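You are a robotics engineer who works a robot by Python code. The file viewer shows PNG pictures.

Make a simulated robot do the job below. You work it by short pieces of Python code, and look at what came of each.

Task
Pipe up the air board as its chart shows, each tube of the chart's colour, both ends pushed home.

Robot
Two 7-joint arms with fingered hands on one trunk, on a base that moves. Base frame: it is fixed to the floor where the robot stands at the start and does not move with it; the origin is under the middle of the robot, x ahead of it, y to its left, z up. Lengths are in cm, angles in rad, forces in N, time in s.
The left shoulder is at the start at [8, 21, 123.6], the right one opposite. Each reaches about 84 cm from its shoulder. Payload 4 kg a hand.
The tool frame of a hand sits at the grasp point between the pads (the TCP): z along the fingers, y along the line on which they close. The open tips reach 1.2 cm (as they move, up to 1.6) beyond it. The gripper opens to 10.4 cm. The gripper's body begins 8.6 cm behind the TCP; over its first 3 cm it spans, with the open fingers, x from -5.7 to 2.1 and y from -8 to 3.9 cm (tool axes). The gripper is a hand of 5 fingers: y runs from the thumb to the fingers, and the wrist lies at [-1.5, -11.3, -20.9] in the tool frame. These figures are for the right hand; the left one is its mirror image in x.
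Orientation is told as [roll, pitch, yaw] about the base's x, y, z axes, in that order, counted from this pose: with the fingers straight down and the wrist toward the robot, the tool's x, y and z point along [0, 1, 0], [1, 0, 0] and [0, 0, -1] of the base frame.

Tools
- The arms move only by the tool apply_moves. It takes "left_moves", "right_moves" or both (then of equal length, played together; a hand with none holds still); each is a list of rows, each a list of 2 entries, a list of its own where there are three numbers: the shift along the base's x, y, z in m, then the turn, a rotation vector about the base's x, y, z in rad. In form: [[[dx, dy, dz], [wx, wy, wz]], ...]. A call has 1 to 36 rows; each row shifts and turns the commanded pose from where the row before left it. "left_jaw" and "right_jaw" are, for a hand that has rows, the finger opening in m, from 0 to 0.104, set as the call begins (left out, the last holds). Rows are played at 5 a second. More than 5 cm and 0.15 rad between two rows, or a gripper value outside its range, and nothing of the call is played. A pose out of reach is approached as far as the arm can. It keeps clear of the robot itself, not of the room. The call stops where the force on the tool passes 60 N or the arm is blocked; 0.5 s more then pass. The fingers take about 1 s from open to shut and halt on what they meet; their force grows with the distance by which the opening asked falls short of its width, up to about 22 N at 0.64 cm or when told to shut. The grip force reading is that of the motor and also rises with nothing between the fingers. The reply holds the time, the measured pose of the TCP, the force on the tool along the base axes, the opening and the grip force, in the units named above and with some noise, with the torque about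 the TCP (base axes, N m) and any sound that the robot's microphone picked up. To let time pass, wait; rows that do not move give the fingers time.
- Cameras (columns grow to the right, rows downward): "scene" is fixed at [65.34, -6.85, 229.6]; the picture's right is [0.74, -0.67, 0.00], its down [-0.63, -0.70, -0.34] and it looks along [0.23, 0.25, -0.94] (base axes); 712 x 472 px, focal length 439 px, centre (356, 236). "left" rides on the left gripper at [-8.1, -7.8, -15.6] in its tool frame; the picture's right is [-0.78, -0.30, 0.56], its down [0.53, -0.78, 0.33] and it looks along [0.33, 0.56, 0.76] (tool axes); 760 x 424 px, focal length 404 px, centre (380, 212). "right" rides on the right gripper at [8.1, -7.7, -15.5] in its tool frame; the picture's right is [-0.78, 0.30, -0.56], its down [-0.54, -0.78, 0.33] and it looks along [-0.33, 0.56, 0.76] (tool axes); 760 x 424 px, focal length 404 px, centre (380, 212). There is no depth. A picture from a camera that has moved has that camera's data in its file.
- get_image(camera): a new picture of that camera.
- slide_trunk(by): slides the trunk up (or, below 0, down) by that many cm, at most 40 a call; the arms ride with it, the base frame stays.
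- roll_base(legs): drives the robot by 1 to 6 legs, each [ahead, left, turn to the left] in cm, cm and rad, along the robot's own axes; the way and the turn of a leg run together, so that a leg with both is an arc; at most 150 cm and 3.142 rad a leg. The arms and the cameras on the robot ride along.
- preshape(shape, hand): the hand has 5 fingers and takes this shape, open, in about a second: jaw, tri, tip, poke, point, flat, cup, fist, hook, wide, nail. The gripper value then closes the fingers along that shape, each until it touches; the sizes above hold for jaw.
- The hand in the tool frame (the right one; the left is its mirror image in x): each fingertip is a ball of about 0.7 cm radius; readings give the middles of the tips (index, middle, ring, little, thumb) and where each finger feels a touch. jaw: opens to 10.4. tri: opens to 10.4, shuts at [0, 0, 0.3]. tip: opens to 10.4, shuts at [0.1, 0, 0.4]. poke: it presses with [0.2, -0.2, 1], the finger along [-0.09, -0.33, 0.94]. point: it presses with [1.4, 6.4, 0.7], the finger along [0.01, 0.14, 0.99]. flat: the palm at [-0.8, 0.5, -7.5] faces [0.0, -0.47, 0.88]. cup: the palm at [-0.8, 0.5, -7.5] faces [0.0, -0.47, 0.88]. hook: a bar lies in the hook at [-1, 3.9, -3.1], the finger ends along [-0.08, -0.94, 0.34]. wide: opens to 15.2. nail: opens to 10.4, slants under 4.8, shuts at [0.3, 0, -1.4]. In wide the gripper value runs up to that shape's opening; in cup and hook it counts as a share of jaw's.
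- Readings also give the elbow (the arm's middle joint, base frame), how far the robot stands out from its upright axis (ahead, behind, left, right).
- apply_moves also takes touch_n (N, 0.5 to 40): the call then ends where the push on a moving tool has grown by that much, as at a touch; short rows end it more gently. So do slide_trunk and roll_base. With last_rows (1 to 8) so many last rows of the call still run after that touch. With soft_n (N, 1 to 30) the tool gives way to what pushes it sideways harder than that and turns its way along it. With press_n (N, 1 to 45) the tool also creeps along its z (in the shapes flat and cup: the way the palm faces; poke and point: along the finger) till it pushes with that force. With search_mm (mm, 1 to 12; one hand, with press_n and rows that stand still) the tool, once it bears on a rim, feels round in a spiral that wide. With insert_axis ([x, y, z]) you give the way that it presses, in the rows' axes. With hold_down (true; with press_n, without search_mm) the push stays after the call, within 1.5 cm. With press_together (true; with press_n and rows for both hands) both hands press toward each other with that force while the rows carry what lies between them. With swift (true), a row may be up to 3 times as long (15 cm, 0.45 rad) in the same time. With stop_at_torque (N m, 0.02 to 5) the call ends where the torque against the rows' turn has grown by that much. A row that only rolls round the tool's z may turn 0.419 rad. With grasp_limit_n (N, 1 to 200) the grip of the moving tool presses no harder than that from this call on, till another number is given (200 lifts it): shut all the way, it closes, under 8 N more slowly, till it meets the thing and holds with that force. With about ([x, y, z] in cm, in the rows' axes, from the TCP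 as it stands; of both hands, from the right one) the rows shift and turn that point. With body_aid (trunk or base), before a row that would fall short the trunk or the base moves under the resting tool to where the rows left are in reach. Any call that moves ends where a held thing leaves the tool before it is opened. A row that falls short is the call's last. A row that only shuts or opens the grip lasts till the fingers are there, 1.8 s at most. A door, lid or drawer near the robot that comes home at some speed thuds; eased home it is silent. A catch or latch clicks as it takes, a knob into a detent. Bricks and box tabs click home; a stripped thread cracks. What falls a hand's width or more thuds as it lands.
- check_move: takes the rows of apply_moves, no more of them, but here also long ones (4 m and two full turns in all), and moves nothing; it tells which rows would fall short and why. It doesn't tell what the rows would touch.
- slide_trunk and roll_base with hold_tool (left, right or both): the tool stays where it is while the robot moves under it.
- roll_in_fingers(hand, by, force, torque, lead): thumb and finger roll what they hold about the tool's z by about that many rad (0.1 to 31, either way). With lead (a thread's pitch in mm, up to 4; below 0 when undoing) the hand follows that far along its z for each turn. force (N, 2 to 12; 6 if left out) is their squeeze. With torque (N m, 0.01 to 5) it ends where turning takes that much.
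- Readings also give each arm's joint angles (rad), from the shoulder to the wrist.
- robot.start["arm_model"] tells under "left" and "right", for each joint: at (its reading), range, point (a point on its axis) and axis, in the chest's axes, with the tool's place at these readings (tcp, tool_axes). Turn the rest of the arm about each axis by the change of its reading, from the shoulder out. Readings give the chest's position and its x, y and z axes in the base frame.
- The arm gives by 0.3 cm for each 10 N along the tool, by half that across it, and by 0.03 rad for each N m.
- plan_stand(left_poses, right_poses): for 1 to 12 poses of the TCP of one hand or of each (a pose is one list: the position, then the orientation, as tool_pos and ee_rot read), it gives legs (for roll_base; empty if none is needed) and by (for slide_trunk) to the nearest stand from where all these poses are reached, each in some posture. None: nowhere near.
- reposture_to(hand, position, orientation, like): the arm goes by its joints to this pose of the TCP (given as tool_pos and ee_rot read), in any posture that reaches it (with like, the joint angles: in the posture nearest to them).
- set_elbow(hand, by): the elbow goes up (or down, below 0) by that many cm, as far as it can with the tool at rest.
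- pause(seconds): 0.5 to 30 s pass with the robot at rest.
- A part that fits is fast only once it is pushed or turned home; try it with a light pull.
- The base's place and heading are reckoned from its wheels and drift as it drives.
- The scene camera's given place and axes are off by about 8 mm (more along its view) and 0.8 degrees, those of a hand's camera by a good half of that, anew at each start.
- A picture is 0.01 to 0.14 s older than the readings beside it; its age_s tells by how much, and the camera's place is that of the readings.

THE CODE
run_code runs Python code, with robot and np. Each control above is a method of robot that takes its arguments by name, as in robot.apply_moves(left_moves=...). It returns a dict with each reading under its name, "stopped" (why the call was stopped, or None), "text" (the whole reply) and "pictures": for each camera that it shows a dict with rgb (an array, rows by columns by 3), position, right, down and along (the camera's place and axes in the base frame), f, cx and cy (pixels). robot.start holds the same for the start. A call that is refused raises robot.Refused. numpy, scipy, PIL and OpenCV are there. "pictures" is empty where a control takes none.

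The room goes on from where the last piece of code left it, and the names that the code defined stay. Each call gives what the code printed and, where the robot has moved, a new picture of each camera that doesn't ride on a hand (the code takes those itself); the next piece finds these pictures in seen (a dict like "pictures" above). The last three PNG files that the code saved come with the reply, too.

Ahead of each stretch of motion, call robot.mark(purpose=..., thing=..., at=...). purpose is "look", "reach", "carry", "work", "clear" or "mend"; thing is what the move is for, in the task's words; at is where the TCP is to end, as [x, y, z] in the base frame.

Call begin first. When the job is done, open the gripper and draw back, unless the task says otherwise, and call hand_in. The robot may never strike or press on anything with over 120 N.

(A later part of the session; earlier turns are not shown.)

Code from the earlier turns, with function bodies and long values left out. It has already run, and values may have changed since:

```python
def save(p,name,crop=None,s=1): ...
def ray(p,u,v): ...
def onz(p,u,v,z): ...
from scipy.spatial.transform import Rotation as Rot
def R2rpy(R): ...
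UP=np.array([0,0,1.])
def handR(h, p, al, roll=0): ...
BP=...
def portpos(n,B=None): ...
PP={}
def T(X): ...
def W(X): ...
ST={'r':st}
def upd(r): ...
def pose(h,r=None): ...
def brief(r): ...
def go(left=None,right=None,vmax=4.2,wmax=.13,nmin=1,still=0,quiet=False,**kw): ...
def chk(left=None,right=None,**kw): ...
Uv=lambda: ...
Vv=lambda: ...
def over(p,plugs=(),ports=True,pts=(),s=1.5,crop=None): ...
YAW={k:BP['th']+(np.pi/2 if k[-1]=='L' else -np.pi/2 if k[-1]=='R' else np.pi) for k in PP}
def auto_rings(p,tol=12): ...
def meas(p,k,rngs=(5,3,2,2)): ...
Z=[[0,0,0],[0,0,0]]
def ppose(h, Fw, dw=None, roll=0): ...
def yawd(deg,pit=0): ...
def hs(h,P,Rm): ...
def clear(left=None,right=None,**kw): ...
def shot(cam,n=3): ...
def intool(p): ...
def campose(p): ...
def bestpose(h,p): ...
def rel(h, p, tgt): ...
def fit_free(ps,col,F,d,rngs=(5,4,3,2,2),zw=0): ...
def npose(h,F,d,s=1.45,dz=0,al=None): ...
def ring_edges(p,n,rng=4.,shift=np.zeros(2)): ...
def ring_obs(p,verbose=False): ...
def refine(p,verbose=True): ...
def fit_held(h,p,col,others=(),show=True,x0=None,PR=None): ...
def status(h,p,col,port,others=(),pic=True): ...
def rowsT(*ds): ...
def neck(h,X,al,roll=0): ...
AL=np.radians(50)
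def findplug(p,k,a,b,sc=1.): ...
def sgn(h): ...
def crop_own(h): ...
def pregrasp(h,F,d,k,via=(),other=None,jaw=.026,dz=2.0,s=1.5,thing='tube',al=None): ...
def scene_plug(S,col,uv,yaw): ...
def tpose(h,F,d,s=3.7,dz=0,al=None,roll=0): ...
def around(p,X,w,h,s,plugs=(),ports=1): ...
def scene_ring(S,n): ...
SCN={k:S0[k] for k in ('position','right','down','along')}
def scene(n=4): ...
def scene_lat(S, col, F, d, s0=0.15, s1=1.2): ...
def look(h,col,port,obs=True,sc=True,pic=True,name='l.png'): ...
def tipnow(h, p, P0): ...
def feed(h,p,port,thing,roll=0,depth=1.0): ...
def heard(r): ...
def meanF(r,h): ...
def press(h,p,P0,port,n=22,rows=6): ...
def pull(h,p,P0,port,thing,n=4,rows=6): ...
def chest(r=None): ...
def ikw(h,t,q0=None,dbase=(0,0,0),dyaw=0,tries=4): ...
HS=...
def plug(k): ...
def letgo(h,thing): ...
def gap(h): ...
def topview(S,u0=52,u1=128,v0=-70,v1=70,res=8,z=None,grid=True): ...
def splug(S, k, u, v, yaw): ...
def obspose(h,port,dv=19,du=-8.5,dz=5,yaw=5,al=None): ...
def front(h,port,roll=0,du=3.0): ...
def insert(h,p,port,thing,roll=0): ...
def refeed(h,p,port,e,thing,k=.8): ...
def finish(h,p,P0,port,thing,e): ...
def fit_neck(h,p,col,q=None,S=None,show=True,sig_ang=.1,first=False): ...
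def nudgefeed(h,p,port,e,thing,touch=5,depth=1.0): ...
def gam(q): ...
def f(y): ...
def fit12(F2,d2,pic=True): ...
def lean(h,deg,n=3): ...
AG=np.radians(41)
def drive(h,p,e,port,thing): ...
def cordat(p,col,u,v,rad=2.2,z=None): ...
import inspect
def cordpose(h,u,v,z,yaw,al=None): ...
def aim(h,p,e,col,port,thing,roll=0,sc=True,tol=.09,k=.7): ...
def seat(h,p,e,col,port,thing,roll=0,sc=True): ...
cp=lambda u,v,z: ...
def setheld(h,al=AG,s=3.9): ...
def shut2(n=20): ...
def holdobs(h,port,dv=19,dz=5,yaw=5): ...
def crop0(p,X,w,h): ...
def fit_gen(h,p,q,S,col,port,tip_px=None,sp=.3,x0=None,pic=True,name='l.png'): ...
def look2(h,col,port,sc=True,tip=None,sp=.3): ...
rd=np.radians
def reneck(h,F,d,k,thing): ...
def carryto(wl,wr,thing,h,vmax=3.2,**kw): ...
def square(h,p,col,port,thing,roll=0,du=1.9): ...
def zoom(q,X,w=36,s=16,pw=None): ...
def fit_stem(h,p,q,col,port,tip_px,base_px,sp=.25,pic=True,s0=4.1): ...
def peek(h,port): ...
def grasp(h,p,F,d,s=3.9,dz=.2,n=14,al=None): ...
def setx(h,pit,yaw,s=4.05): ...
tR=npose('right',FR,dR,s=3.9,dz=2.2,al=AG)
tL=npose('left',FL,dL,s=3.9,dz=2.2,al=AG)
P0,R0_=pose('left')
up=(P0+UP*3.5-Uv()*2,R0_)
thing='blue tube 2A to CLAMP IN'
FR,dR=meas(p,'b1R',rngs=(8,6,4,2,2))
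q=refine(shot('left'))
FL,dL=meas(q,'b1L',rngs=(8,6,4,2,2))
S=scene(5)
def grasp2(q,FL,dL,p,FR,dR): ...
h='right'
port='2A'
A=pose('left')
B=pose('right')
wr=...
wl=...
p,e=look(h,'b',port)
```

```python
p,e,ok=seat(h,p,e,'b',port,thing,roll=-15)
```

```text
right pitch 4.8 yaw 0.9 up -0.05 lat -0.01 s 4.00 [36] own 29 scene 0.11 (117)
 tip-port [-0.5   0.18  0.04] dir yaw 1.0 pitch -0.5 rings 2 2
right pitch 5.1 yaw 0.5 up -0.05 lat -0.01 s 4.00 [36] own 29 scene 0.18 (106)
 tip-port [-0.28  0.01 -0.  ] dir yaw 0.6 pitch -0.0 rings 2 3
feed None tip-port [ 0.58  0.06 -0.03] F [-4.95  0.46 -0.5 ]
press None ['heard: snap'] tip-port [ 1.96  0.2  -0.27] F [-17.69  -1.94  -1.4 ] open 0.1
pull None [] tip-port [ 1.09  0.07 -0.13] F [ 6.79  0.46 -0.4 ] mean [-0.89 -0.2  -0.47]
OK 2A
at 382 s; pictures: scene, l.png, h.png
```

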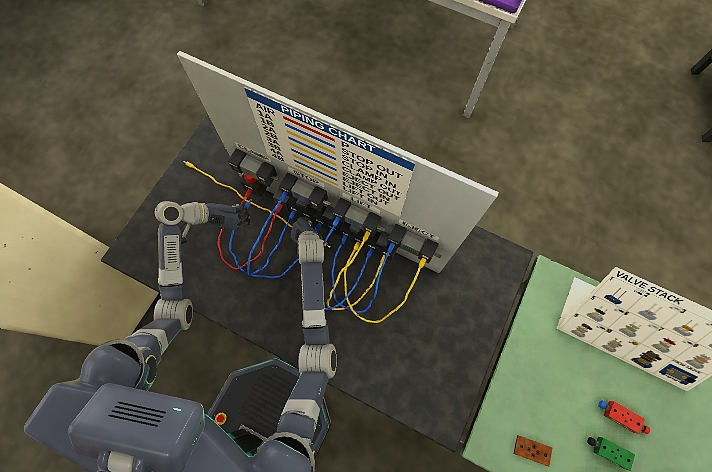

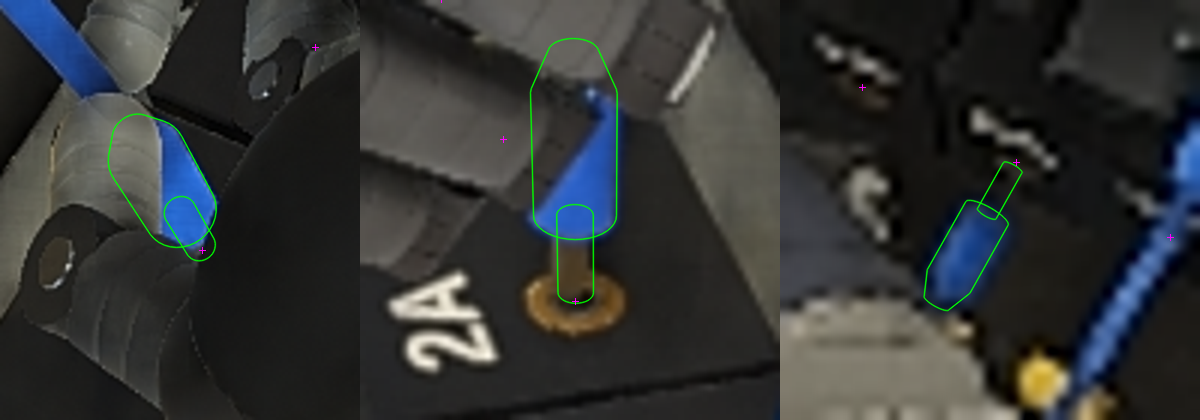

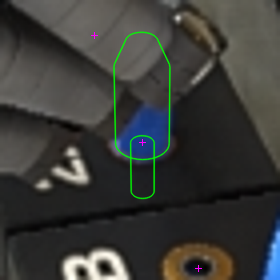

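```python
up=letgo('right',thing);h='left';port='CLAMP_IN'
ob=obspose('right',port,dv=22,dz=4.5);wr=[up,(W([89,4.5,108]),handR('right',yawd(2),AL,rd(-8))),ob]
wl=[ppose(h,W([94,24,106]),yawd(-2,8)),front(h,port,0,2.7)]
r=carryto(wl,wr,thing,h)
p,e=look(h,'b',port)
```

```text
8 rows; min hand-hand 8.2, board 2.1, table 8.0; max sep 22.9
t 385.2 stopped: None
  left [ 94.74  21.63 106.66] F [0.01 0.32 0.5 ] open 0.0 grip 20.1 elb [ 59.14  27.23 103.72] q [ 0.4   0.93 -0.12  1.29  0.93 -1.65 -1.77]
  right [ 91.58  -0.01 112.01] F [-0.09  0.03  0.1 ] open 2.01 grip 0.1 elb [ 60.87 -21.14 103.03] q [-0.15  0.89 -0.19  1.55  0.58 -1.44 -1.38]
  > left joints allow a turn about the tool's z of: [2.094, -5.236]
  > right joints allow a turn about the tool's z of: [4.538, -2.618]
(1.57, -5.82) (3.41, -4.74)
left pitch 3.7 yaw 2.4 up -0.16 lat 0.01 s 3.92 [40] own 31 scene 0.09 (107)
 tip-port [-1.22 -0.5   0.05] dir yaw -2.5 pitch 3.9 rings 5 4
at 385 s; pictures: scene, l.png
```

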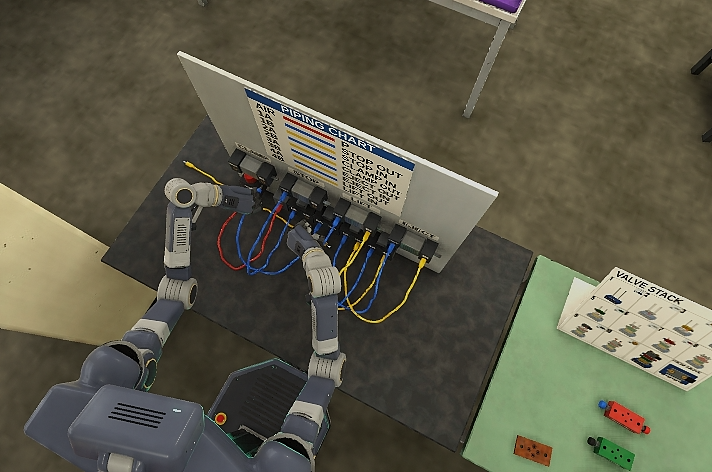

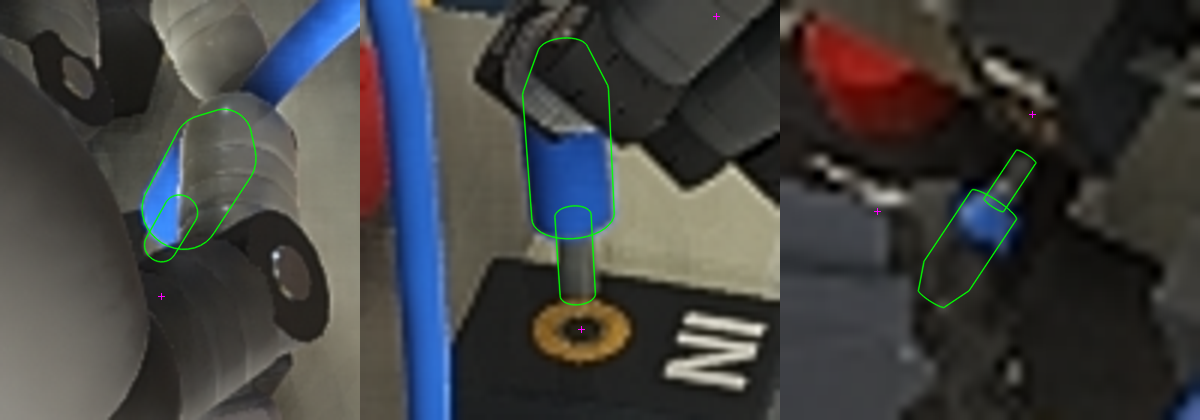

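```python
p,e,ok=seat(h,p,e,'b',port,thing)
```

```text
left pitch 3.6 yaw 2.9 up -0.15 lat -0.00 s 3.93 [40] own 30 scene 0.35 (60)
 tip-port [-0.35  0.07  0.17] dir yaw -0.3 pitch -0.1 rings 4 4
left pitch 3.6 yaw 2.9 up -0.16 lat -0.01 s 3.93 [40] own 30 scene 0.27 (62)
 tip-port [-0.26  0.04 -0.03] dir yaw -0.3 pitch 0.1 rings 4 6
feed stopped in row 6 ( tip-port [ 0.58 -0.05 -0.07] F [-0.89  0.76  0.  ]
press None ['heard: snap'] tip-port [ 1.72 -0.07  0.09] F [-14.16   0.37  -0.9 ] open 0.0
pull None [] tip-port [ 1.18  0.03 -0.08] F [ 6.67 -0.14  1.  ] mean [-0.21  0.52  0.69]
OK CLAMP_IN
at 392 s; pictures: scene, l.png, h.png
```

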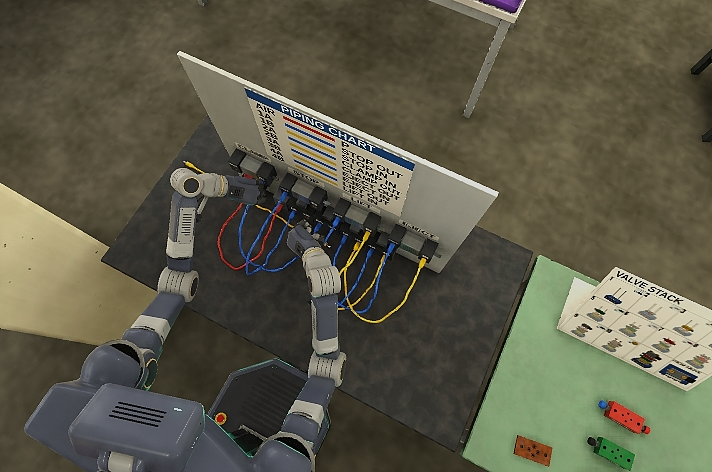

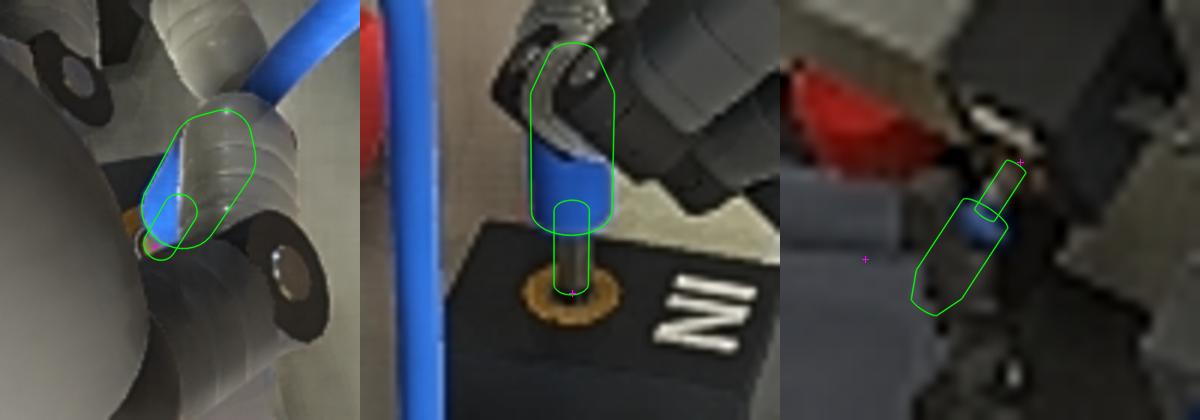

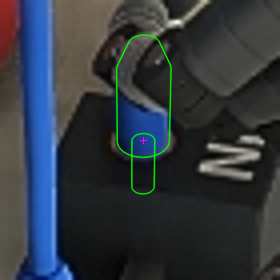

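```python
S=scene(6);save(gam(S),'top.png',crop=(0,300,400,472),s=3.2)
t3=npose('left',W([122,42.9,BP['zt']]),yawd(90),s=3.9,dz=.2,al=rd(-18))
c0_,A0=chest();print(T(c0_))
for ub,vb,yw in ((41,29,-25),(40,30,-35),(38,30,-35),(42,28,-20),(43,28,0),(38,30,-45),(44,26,-30)):
    db=np.array([ub,vb,123.6])-T(c0_);db[2]=0
    q_,e_,el=ikw('left',t3,dbase=db,dyaw=rd(yw),tries=8);print(ub,vb,yw,'err %.2f'%e_,q_.round(2),el.round(0))
print(robot.plan_stand(left_poses=[list(t3[0])+list(R2rpy(t3[1]))])['text'])
print([ (j['range']) for j in robot.start['arm_model']['left']['joints']] if 'joints' in robot.start['arm_model']['left'] else robot.start['arm_model']['left'])
```

```text
[ 31.4   -2.98 123.41]
41 29 -25 err 0.00 [ 0.46  0.99  0.02  0.51  0.34 -0.87 -0.08] [ 81.  45. 105.]
40 30 -35 err 0.00 [ 0.63  0.92  0.13  0.63  0.29 -0.94 -0.13] [ 81.  43. 104.]
38 30 -35 err 0.00 [ 0.66  1.03  0.08  0.44  0.34 -0.86 -0.15] [ 81.  44. 106.]
42 28 -20 err 0.00 [ 0.37  1.02 -0.02  0.46  0.37 -0.84 -0.07] [ 81.  46. 106.]
43 28 0 err 2.42 [-0.05  1.23 -0.25  0.05  0.6  -0.56 -0.05] [ 78.  48. 112.]
38 30 -45 err 0.00 [ 0.83  0.95  0.27  0.6   0.24 -0.96 -0.25] [ 81.  40. 104.]
44 26 -30 err 0.00 [ 0.55  0.81  0.21  0.83  0.27 -1.05 -0.19] [ 81.  41. 101.]
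legs: [[30.0, 15.0, 0.0]]
by: 0.0
{'at': [0.22724, 0.95417, -0.03264, 1.6832, 0.16057, -1.99317, -0.08465], 'range': [[-1.8675, 1.8675], [-1.15192, 2.16421], [-2.56563, 2.56563], [0.03491, 2.56563], [-2.86234, 2.86234], [-2.00713, 2.00713], [-3.00197, 3.00197]], 'point': [[7.65, 20.94, 7.04], [7.67, 20.94, 0.04], [14.84, 22.6, -5.14], [30.43, 26.27, -18.87], [33.28, 26.62, -9.5], [42.98, 28.18, 8.38], [47.21, 28.19, 2.81]], 'axis': [[-0.0027, -0.0005, 1.0], [0.2253, -0.9743, 0.0001], [-0.7964, -0.1841, 0.5761], [0.2069, -0.978, -0.0265], [-0.4754, -0.0768, -0.8764], [0.0675, -0.9964, 0.0507], [-0.6052, -0.0005, 0.7961]], 'slides': [False, False, False, False, False, False, False], 'tcp': [54.41, 26.69, -12.5], 'tool_axes': [[-0.0002, 1.0, 0.0004], [1.0, 0.0002, 0.0042], [0.0042, 0.0004, -1.0]]}
at 392 s; pictures: scene, top.png
```

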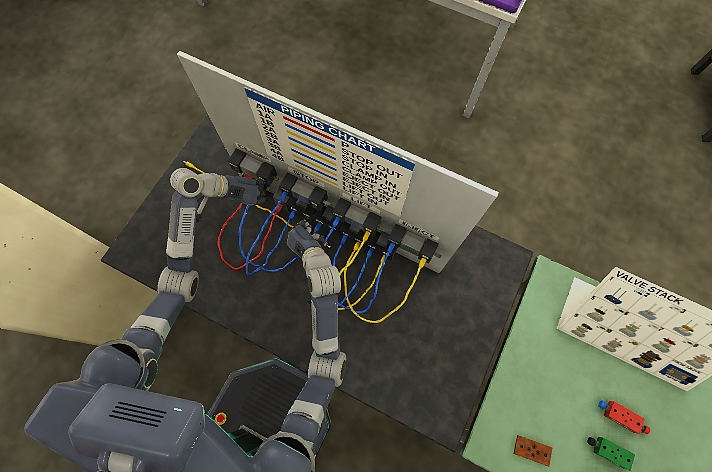

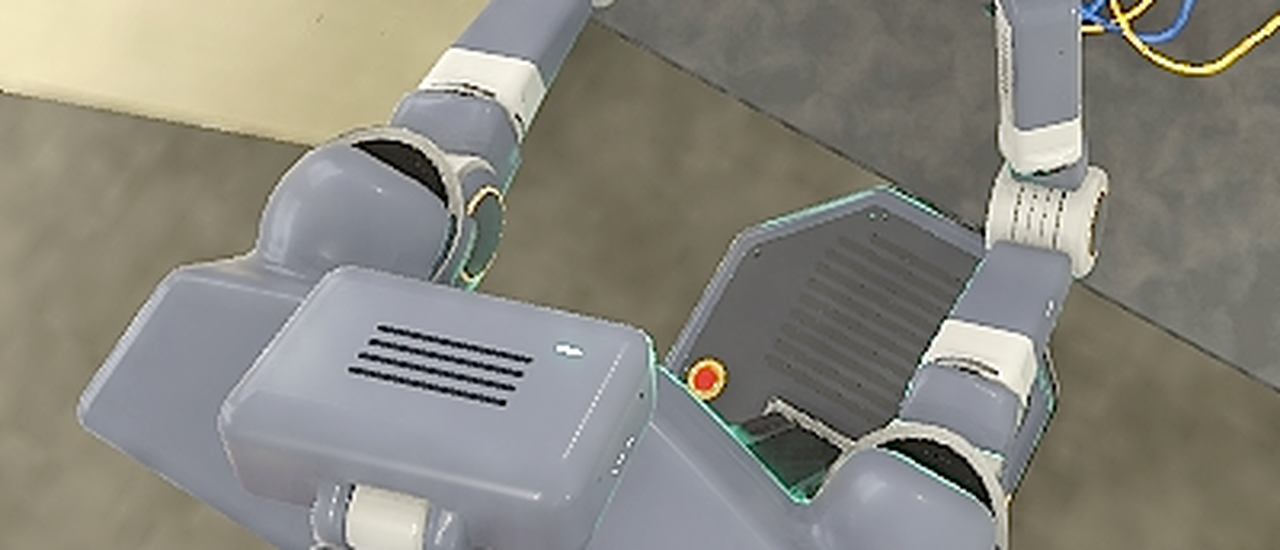

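```python
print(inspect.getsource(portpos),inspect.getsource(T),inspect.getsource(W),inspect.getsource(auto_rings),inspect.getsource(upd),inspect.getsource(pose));print(BP,SCN.keys())
for z in (20,28): print(z,[T(onz(S,x/3.2,300+y/3.2,z)).round(0) for x,y in ((775,402),(850,442),(735,238),(890,185),(1055,400))])
def moved(P,Rm,u,v,yw):
    # hand pose after the base has gone to (u,v,yaw)
    x,y,a=ST['r']['robot x, y, heading'];b1=W([u,v,0]);Rz=Rot.from_rotvec([0,0,BP['th']+rd(yw)-a]).as_matrix();return b1+Rz@(P-[x,y,0]),Rz@Rm
def unmoved(P,Rm,u,v,yw):
    x,y,a=ST['r']['robot x, y, heading'];b1=W([u,v,0]);Rz=Rot.from_rotvec([0,0,BP['th']+rd(yw)-a]).as_matrix();return np.array([x,y,0])+Rz.T@(P-b1),Rz.T@Rm
st2=(44,26,-25)
tl=unmoved(W([114,54,104]),handR('left',yawd(80),rd(-10)),*st2);print(T(tl[0]))
tr=(W([72,-18,114]),handR('right',yawd(-10),AG));print(T(moved(*tr,*st2)[0]))
P0,R0_=pose('left');up=(P0+UP*3.5-Uv()*2,R0_)
wl=[up,(W([86,36,113]),handR('left',yawd(35),rd(30))),tl];wr=[(W([82,-7,115]),handR('right',yawd(0),AL)),tr]
o=clear(wl,wr);chk(wl,wr);print(ikw('left',tl))
```

```text
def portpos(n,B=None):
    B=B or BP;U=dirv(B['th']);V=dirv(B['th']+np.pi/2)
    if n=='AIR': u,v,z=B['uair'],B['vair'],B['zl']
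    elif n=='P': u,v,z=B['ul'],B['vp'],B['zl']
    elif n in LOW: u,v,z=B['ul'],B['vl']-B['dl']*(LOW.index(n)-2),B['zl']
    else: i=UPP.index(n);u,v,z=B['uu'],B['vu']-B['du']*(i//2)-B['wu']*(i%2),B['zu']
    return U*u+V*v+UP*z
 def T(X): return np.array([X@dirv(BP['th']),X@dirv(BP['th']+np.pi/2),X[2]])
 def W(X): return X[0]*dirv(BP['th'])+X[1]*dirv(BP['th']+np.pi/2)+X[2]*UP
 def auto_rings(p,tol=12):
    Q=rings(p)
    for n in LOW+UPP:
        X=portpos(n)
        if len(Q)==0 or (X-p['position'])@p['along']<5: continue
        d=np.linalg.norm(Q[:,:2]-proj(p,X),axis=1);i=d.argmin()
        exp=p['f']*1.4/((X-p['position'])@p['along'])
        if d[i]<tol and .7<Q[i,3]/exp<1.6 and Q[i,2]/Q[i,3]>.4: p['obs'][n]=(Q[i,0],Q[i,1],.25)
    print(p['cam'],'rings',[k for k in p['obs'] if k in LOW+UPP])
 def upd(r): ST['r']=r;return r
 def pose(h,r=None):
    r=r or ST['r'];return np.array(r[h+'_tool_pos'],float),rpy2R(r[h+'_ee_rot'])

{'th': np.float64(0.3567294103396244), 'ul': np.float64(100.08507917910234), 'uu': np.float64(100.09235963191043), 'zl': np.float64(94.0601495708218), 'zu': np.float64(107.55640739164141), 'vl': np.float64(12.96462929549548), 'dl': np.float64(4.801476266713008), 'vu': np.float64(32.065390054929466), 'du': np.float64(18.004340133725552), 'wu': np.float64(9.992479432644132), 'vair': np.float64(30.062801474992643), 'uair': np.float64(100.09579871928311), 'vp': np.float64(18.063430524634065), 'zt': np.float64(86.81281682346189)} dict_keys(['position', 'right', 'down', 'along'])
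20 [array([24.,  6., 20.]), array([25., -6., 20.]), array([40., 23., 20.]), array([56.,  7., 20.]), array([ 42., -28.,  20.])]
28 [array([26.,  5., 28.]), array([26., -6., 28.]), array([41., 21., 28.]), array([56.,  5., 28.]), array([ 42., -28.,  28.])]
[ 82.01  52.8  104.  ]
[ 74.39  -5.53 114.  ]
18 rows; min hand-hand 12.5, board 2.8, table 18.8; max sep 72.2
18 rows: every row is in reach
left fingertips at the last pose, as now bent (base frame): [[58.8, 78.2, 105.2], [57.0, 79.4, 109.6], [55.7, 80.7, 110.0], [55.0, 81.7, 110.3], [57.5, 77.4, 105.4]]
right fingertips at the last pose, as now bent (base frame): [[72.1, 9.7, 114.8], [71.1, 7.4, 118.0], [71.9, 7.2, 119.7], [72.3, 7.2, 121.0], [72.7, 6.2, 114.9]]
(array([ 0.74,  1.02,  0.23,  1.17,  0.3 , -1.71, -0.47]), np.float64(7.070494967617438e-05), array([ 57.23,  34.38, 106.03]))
at 392 s; pictures: scene
```

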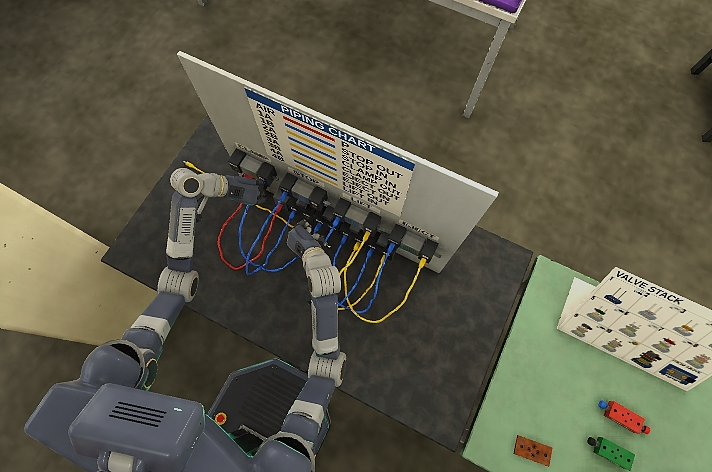

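```python
wl[0]=letgo('left',thing);thing='yellow tube behind the board'
robot.mark(purpose='reach',thing=thing,at=t3[0].tolist())
r=go(wl,wr,vmax=4.2,wmax=.14,quiet=True)
def leg(u,v,yw):
    x,y,a=ST['r']['robot x, y, heading'];dth=BP['th']+rd(yw)-a;dd=Rot.from_rotvec([0,0,-a-dth/2]).apply(W([u,v,0])-[x,y,0])/np.sinc(dth/2/np.pi);return [float(dd[0]),float(dd[1]),float(dth)]
L_=leg(*st2);print(L_)
r=upd(robot.roll_base(legs=[L_]));brief(r);x,y,a=r['robot x, y, heading'];print(T(np.array([x,y,0])),np.degrees(a-BP['th']))
p=shot('left');save(over(gam(p),[(W([122,42.9,BP['zt']]),yawd(90))],s=1.5),'l.png')
```

```text
[6.734279413616788, 31.046778128718493, -0.44660290265895797]
t 398.8 stopped: None
  left [115.17  53.02 103.82] F [ 0.14 -0.48 -1.3 ] open 2.04 grip 0.0 elb [ 84.17  48.19 105.87] q [ 0.76  1.01  0.19  1.18  0.34 -1.71 -0.45]
  right [ 74.71  -5.86 114.27] F [-0.57 -0.11 -0.2 ] open 2.01 grip 0.2 elb [ 53.89 -13.92 101.88] q [ 0.5   0.83 -0.32  2.33  1.02 -2.01 -0.83]
[44.07 25.51  0.  ] -26.168667591959224
at 399 s; pictures: scene, l.png
```

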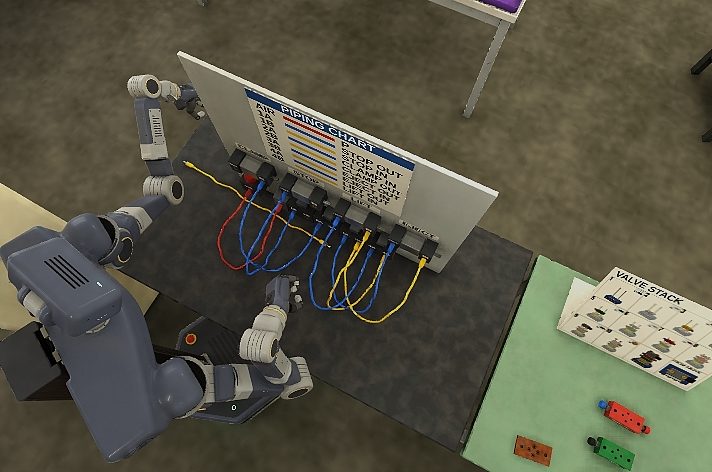

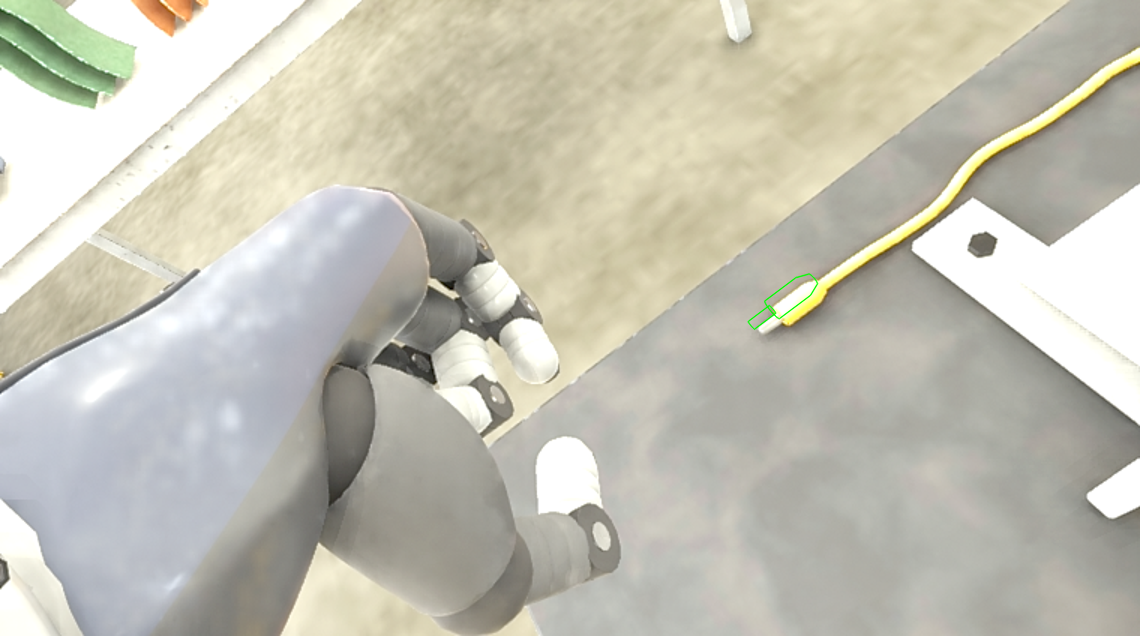

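```python
p=shot('left',5);print(T(p['position']))
for nm,uv,z in (('foot1',(912,246),87),('foot2',(975,198),87),('foot3',(1140,425),87),('brace0',(1020,287),87),('board a',(1088,497),86.15),('board b',(1112,519),86.15),('table',(700,288),86.15)):
    print(nm,T(onz(p,uv[0]/1.5,uv[1]/1.5,z)))
PP['y3L']=onz(p,800/1.5,304/1.5,BP['zt']);YAW['y3L']=BP['th']+rd(90)
F,d=meas(p,'y3L',rngs=(6,4,3,2,2))
save(over(p,[(F,d)],s=3,crop=(460,60,760,400)),'l.png')
t3=npose('left',F,d,s=4.0,dz=.2,al=rd(-15));X=np.array([T(x) for x in hs('left',*t3)]);print(np.c_[X,HS[:,3]].round(1))
```

```text
[106.33  49.55 120.21]
foot1 [119.94  35.03  87.  ]
foot2 [119.99  30.84  87.  ]
foot3 [107.25  35.2   87.  ]
brace0 [114.8   33.38  87.  ]
board a [106.2   38.72  86.15]
board b [105.1   38.75  86.15]
table [126.55  45.08  86.15]
y3L [121.36  41.61  86.81] yaw 90.4 46 0.44
[[122.8  38.8  87.    0.8]
 [120.1  38.8  87.    0.8]
 [124.3  38.8  87.3   0.8]
 [126.1  39.   88.3   1. ]
 [124.7  39.7  92.3   1.3]
 [124.   40.6  88.4   1. ]
 [123.6  42.3  88.3   1. ]
 [123.6  43.9  88.8   1. ]
 [122.9  44.8  92.2   1.5]
 [119.9  42.6  94.8   4. ]
 [117.9  38.9  87.9   1. ]
 [117.4  40.1  92.4   2.2]
 [115.4  43.9  99.7   4.5]
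 [110.1  45.4 105.4   6. ]
 [113.8  34.7 102.6   2.3]]
at 399 s; pictures: l.png
```

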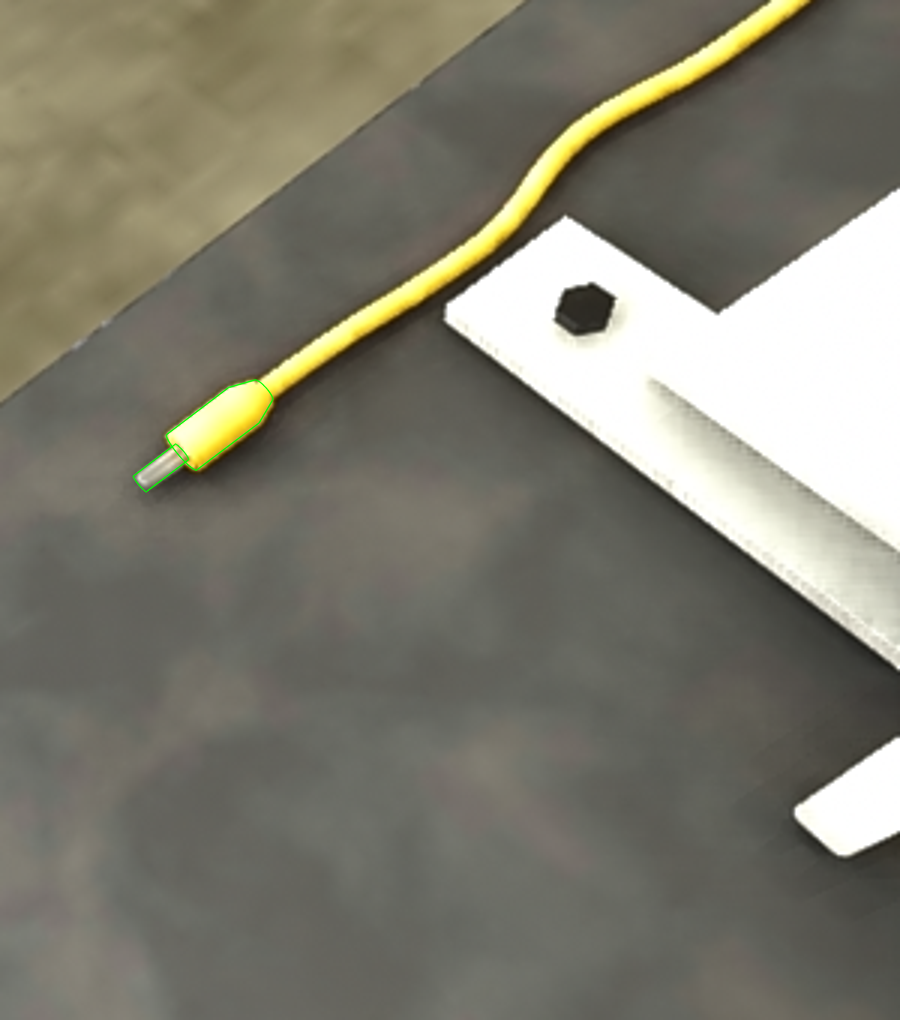

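```python
o_,r_=p['position'],ray(p,760,245);r_=r_[1] if isinstance(r_,tuple) else r_
k=(33.4-T(o_)[1])/T(r_)[1];print('brace top',T(o_+k*r_))
h='left';N3=F-4.0*d;dH=yawd(76);al3=rd(-18)
g3=lambda dz:npose(h,N3+4*dH,dH,s=4,dz=dz,al=al3)
X=np.array([T(x) for x in hs('left',*g3(.2))]);print(np.c_[X,HS[:,3]].round(1)[[5,6,7,12,13,14]])
wl=[(g3(9)[0]+Vv()*3-Uv()*1,g3(0)[1]),g3(2.2)]
o=clear(wl,None);chk(wl+[g3(.2)],None);print(ikw('left',g3(.2)))
```

```text
brace top [108.97  33.4   87.46]
[[124.4  39.9  88.3   1. ]
 [124.5  41.7  88.1   1. ]
 [124.8  43.3  88.5   1. ]
 [117.   45.8  99.4   4.5]
 [112.3  48.9 105.    6. ]
 [113.2  37.5 102.8   2.3]]
8 rows; min hand-hand 51.6, board 1.8, table 2.4; max sep 71.7
8 rows: every row is in reach
left fingertips at the last pose, as now bent (base frame): [[101.8, 78.7, 87.1], [99.4, 80.6, 89.8], [98.9, 82.3, 90.1], [98.7, 83.5, 90.4], [98.3, 78.4, 87.1]]
(array([ 0.53,  0.89,  0.21,  0.7 ,  0.4 , -1.13, -0.47]), np.float64(2.3363387306407608e-05), array([ 83.02,  42.46, 102.84]))
at 399 s; pictures: scene
```

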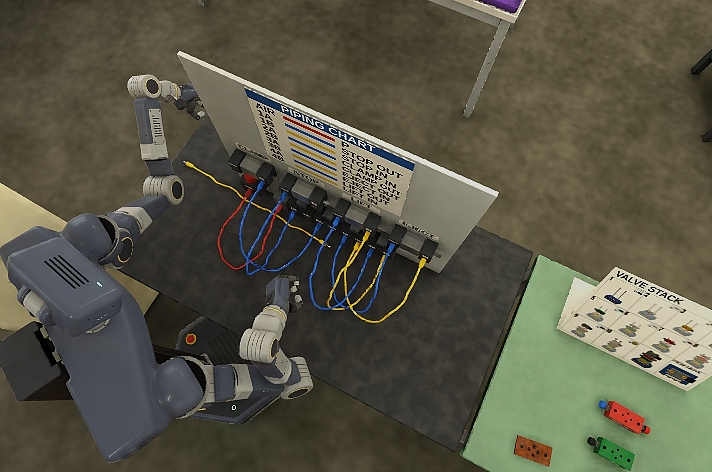

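```python
robot.mark(purpose='reach',thing=thing,at=g3(.2)[0].tolist())
r=go(wl,None,vmax=2.8)
p=shot('left',4);PP['y3L']=F-1.2*d;F,d=meas(p,'y3L',rngs=(8,5,3,2,2))
save(over(p,[(F,d)],s=1.5),'l.png')
```

```text
t 401.8 stopped: None
  left [121.2   38.5   87.57] F [-0.19  0.07  0.  ] open 2.04 grip 0.0 elb [ 82.92  42.3  103.2 ] q [ 0.53  0.9   0.2   0.75  0.4  -1.18 -0.45]
  right [ 74.61  -5.97 114.1 ] F [-0.05 -0.41  0.4 ] open 2.01 grip 0.0 elb [ 54.09 -13.88 101.61] q [ 0.49  0.83 -0.32  2.33  1.02 -2.01 -0.82]
  > left joints allow a turn about the tool's z of: [0.524, -1.571]
y3L [121.43  41.77  86.81] yaw 98.7 22 0.24
at 402 s; pictures: scene, l.png
```

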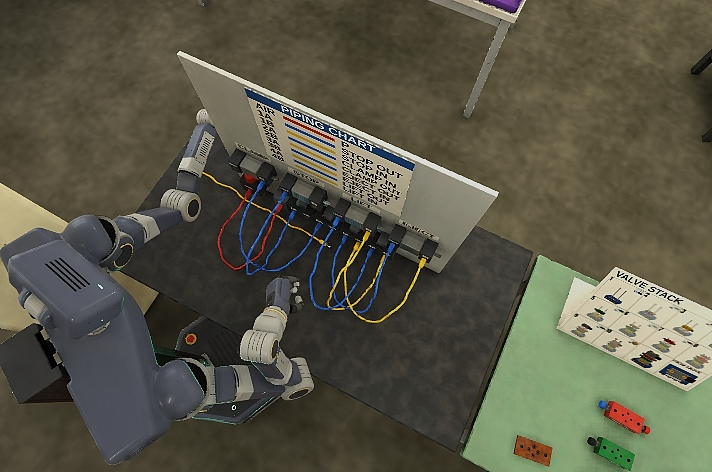

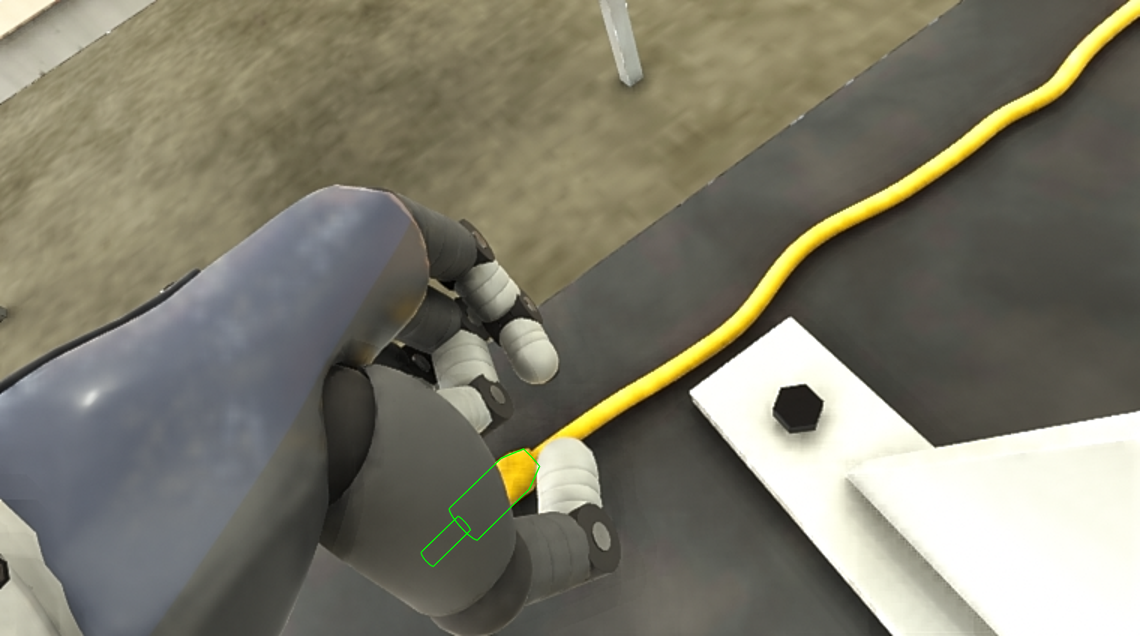

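```python
for uv in ((850,472),(935,447),(1139,412),(990,635)):
    o_,r_=p['position'],ray(p,uv[0]/1.5,uv[1]/1.5);r_=r_[1] if isinstance(r_,tuple) else r_
    k=(33.4-T(o_)[1])/T(r_)[1];print(uv,T(o_+k*r_),T(onz(p,uv[0]/1.5,uv[1]/1.5,86.9)))
print('cam',T(p['position']))
c3,yw3=cordat(p,'y',121.4,38.2,rad=1.2,z=86.7);print(c3,yw3)
```

```text
(850, 472) [115.44  33.4   88.57] [115.69  32.97  86.9 ]
(935, 447) [114.21  33.4   93.66] [114.91  30.86  86.9 ]
(1139, 412) [112.96  33.4   97.89] [112.78  26.66  86.9 ]
(990, 635) [111.28  33.4   87.4 ] [111.23  33.28  86.9 ]
cam [113.07  37.52 104.6 ]
[121.6   38.17] 81.83897408700302
at 402 s; pictures: none, as the robot has not moved
```

```python
N3=W([121.55,38.95,BP['zt']]);t=rel(h,p,g3(.2))
r=go([t],None,vmax=1.0,nmin=3,touch_n=5,quiet=True);print(r['stopped'],T(np.array(r['left_force'])))
r=upd(robot.apply_moves(left_moves=[Z]*4,left_jaw=0,grasp_limit_n=20));print(gap(h),r['left_gripper_force'],meanF(r,h))
p=shot('left',3);save(p,'l.png',s=1.5)
def np3(u,v,z,yaw,pit,al): 
    d_=yawd(yaw,pit);return npose('left',W([u,v,z])+4*d_,d_,s=4,al=al)
wl=[np3(121.3,42,90,76,0,al3),np3(121,52,97,78,10,al3),np3(120,61,114,82,35,al3),np3(117,63,131,85,50,al3),np3(107,61,143,88,55,al3),np3(92,53,144,88,55,al3)]
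o=clear(wl,None);chk(wl,None)
```

```text
None [-0.48  0.71 -0.2 ]
(1.42, -5.4) 19.3 [-0.09 -0.2   0.04]
23 rows; min hand-hand 46.5, board 2.7, table 1.5; max sep 83.2
23 rows: left hand would fall short: row 18 (row 18: the arm would meet the robot's body; short by 1.5 cm and 0.017 rad; the last pose is in reach with the trunk moved by 5.0 cm; with body_aid the robot looks for a place from which the rows are in reach)
left fingertips at the last pose, as now bent (base frame): [[68.3, 82.0, 143.7], [67.9, 80.2, 147.8], [67.4, 81.0, 149.4], [67.2, 81.6, 150.4], [67.0, 81.6, 144.0]]
at 405 s; pictures: scene, l.png
```

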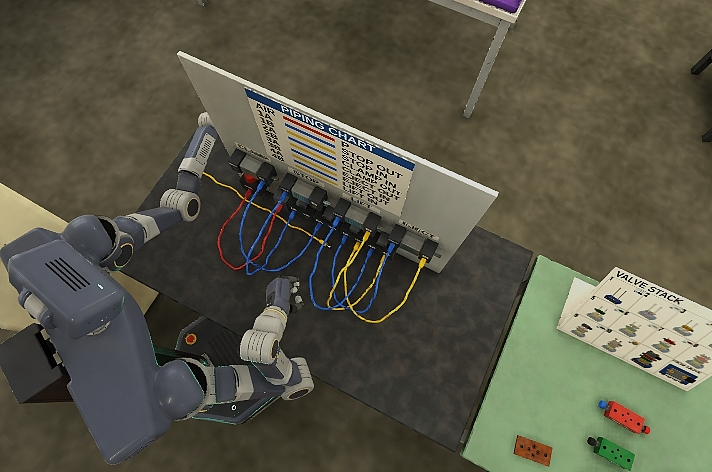

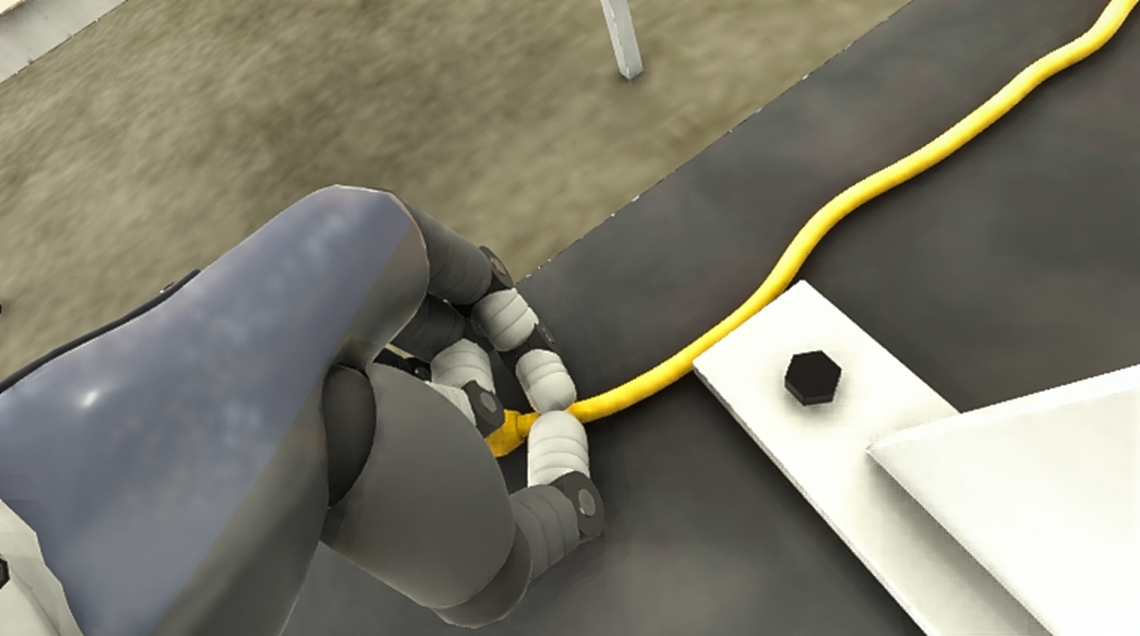

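```python
wl=[np3(121.3,42,90,76,0,al3),np3(121,52,97,78,10,al3),np3(120,63,114,82,35,al3),np3(117,67,129,85,58,al3),np3(106,67,139,88,70,al3),np3(93,60,142,88,72,al3)]
o=clear(wl,None);chk(wl,None);print([ikw('left',w)[2].round(0) for w in wl])
```

```text
22 rows; min hand-hand 48.6, board 2.7, table 1.6; max sep 86.4
22 rows: every row is in reach
left fingertips at the last pose, as now bent (base frame): [[66.8, 89.0, 141.6], [66.8, 86.1, 145.1], [66.4, 86.4, 146.9], [66.3, 86.7, 148.1], [65.5, 88.5, 141.9]]
[array([ 84.,  44., 104.]), array([ 85.,  47., 107.]), array([ 87.,  52., 114.]), array([ 88.,  53., 120.]), array([ 88.,  54., 123.]), array([ 90.,  37., 127.])]
at 405 s; pictures: scene
```

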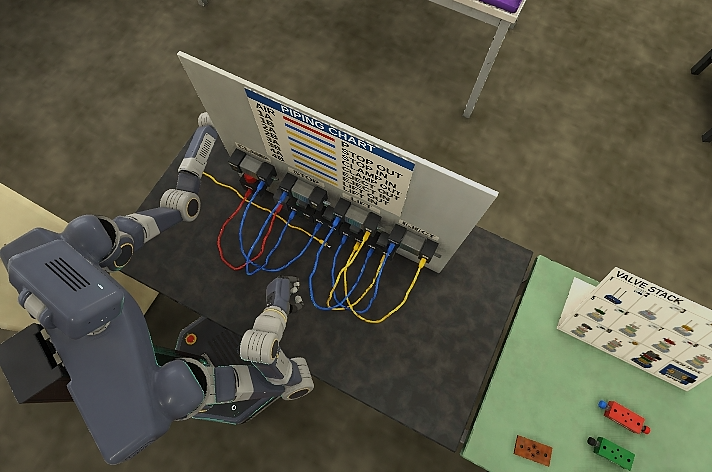

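```python
wl=[np3(121.5,42,90,76,0,al3),np3(121.5,52,97,78,10,al3),np3(120.5,62,114,82,35,al3),np3(118,65,129,85,58,al3),np3(107,63.5,140,88,70,al3),np3(93,57,143.5,88,74,al3)]
r=carryto(wl,None,thing,h,vmax=3.5)
save(shot('left',2),'l.png');save(gam(scene(4)),'top.png',crop=(0,0,400,330),s=2.5)
```

```text
22 rows; min hand-hand 46.3, board 2.8, table 1.6; max sep 84.7
t 411.0 stopped: None
  left [ 93.24  58.34 142.74] F [-0.01  0.54 -0.3 ] open 0.03 grip 19.7 elb [ 90.05  36.09 127.65] q [ 0.29  1.78  0.17  1.64 -1.12 -2.02 -1.54]
  right [ 74.58  -5.99 114.09] F [-0.55 -0.33  0.2 ] open 2.01 grip 0.0 elb [ 53.92 -13.81 101.64] q [ 0.49  0.82 -0.33  2.33  1.01 -2.01 -0.83]
  > left joints allow a turn about the tool's z of: [0.524, -3.142]
(1.42, -5.9) (3.41, -4.74)
at 412 s; pictures: scene, l.png, top.png
```

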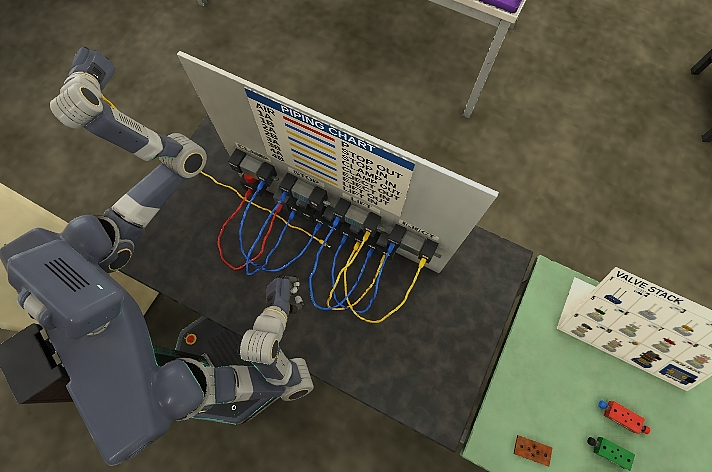

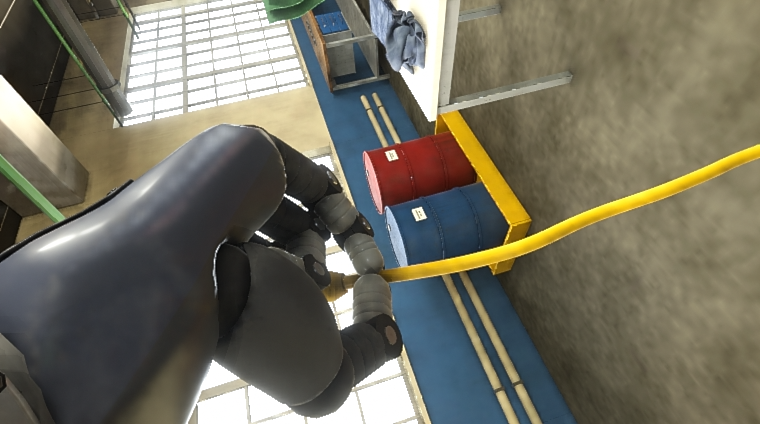

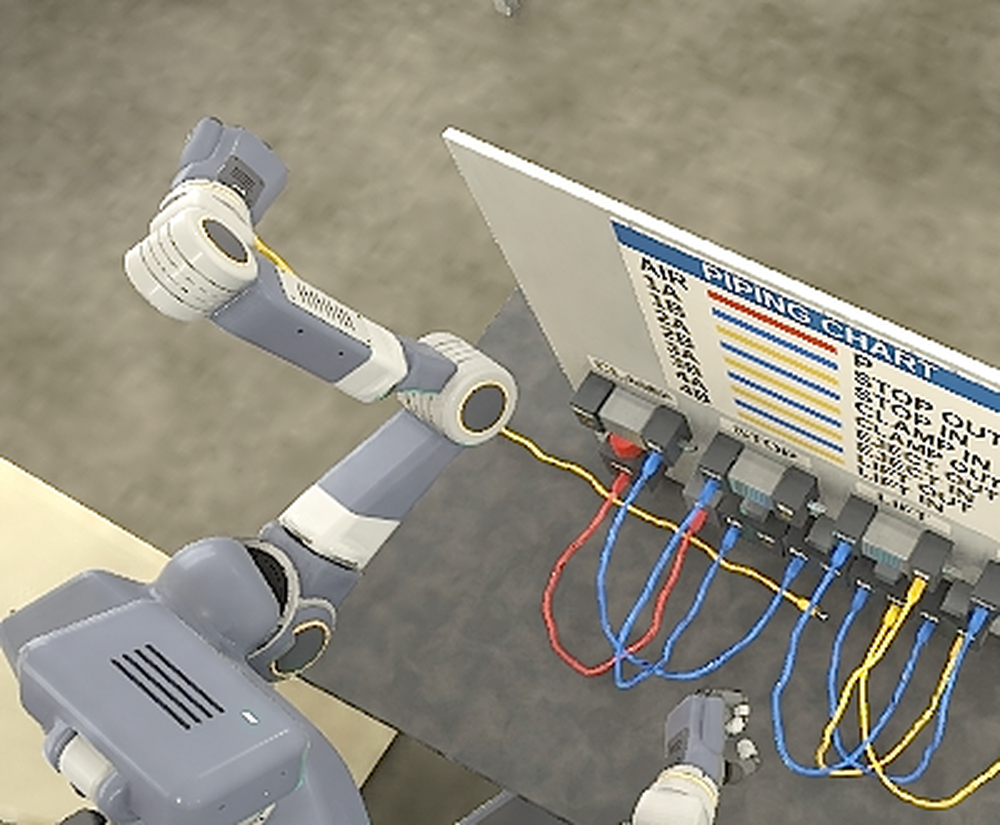

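```python
c0_,A0=chest();x,y,a=ST['r']['robot x, y, heading'];dy=BP['th']-a
lay=[np3(66,35,144,75,70,al3),np3(67,1,143.5,65,65,al3),np3(67,9,137,72,62,al3),np3(67,26,121,82,50,al3),np3(67,43,103,88,35,al3),np3(67,54,91,90,18,al3),np3(67,56,87.3,90,10,al3)]
for ub,vb in ((30,6),):
    db=np.array([ub,vb,123.6])-T(c0_);db[2]=0;q0=None
    for w in lay+[npose('left',W([101,59.7,86.8]),yawd(88),s=3.9,al=AG),npose('left',W([67,60,86.8]),yawd(90),s=3.9,al=AG),front('left','CLAMP_OUT'),obspose('left','1B',dv=34)]:
        q_,e_,el=ikw('left',w,q0=q0,dbase=db,dyaw=dy,tries=3);q0=q_;print(T(w[0]).round(0),'err %.2f'%e_,q_.round(2),el.round(0))
    for w in [npose('right',W([67,1,86.8]),yawd(-90),s=3.9,al=AG),front('right','2B',-28),obspose('right','CLAMP_OUT',dv=22)]:
        q_,e_,el=ikw('right',w,dbase=db,dyaw=dy,tries=3);print('R',T(w[0]).round(0),'err %.2f'%e_,q_.round(2),el.round(0))
```

```text
[ 66.  36. 143.] err 0.00 [-0.64  1.94  0.22  1.7  -1.49 -1.99 -1.73] [ 60.   9. 133.]
[ 68.   2. 143.] err 0.00 [-1.31  1.82  0.18  1.07 -1.56 -1.99 -0.76] [ 45.  -2. 129.]
[ 67.  10. 136.] err 0.00 [-1.24  1.61  0.2   1.49 -1.65 -1.99 -0.94] [ 47.  -2. 123.]
[ 67.  27. 120.] err 0.00 [-1.05  1.3   0.53  2.19 -1.51 -1.85 -1.22] [ 51.   2. 114.]
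[ 67.  44. 102.] err 0.00 [-0.5   1.09  1.41  2.27 -0.59 -1.74 -1.59] [ 60.  12. 110.]
[67. 54. 90.] err 0.00 [ 0.07  1.02  1.6   1.71 -0.38 -1.73 -1.7 ] [ 63.  27. 108.]
[67. 56. 86.] err 0.00 [ 0.25  1.01  1.6   1.48 -0.4  -1.73 -1.68] [ 63.  31. 108.]
[101.  57.  86.] err 0.00 [ 0.17  1.11  1.04  0.35 -1.32 -0.42 -0.48] [ 64.  30. 109.]
[67. 57. 86.] err 0.00 [-0.78  0.37  1.85  1.85  0.08 -0.91 -1.52] [45. 18. 96.]
[ 94.  32. 107.] err 0.00 [-0.14  1.2   0.94  1.21 -0.01 -1.89 -2.21] [ 65.  22. 112.]
[92. 42. 99.] err 0.00 [ 0.15  1.05  1.04  1.07  0.19 -1.91 -2.7 ] [ 63.  29. 108.]
R [67.  4. 86.] err 0.00 [-0.53  0.38 -0.69  1.46 -0.7  -1.99  0.69] [ 47. -11.  95.]
R [94. -2. 93.] err 0.00 [ 0.06  0.86 -0.6   1.17  0.43 -1.35 -1.4 ] [ 59. -18. 103.]
R [ 92.  10. 113.] err 0.00 [ 0.05  1.01 -0.55  1.46  0.77 -1.27 -1.23] [ 62. -17. 106.]
at 412 s; pictures: none, as the robot has not moved
```

```python
st3=(31,6,0);print([T(moved(*pose(x),*st3)[0]) for x in ('left','right')])
robot.mark(purpose='carry',thing=thing,at=W([69,3,87.5]).tolist())
L_=leg(*st3);print(L_)
r=upd(robot.roll_base(legs=[L_]));brief(r);x,y,a=r['robot x, y, heading'];print(T(np.array([x,y,0])),np.degrees(a-BP['th']),gap('left'))
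p=shot('right',4);save(over(gam(p),s=1.5),'r.png')
```

```text
[array([ 60.79,  57.35, 142.74]), array([ 71.95,  -8.7 , 114.09])]
[-8.588470820707755, -21.671165170915515, 0.44972941033962444]
t 420.6 stopped: None
  left [ 61.03  57.61 142.61] F [-0.27  0.42 -0.4 ] open 0.03 grip 20.1 elb [ 68.14  35.92 127.71] q [ 0.29  1.78  0.17  1.64 -1.12 -2.02 -1.54]
  right [ 72.52  -8.65 114.05] F [ 0.25 -0.2  -0.6 ] open 2.01 grip 0.0 elb [ 57.41 -24.75 101.86] q [ 0.49  0.82 -0.33  2.33  1.01 -2.01 -0.83]
[31.27  6.68  0.  ] 0.1873909840586459 (1.42, -5.9)
at 421 s; pictures: scene, r.png
```

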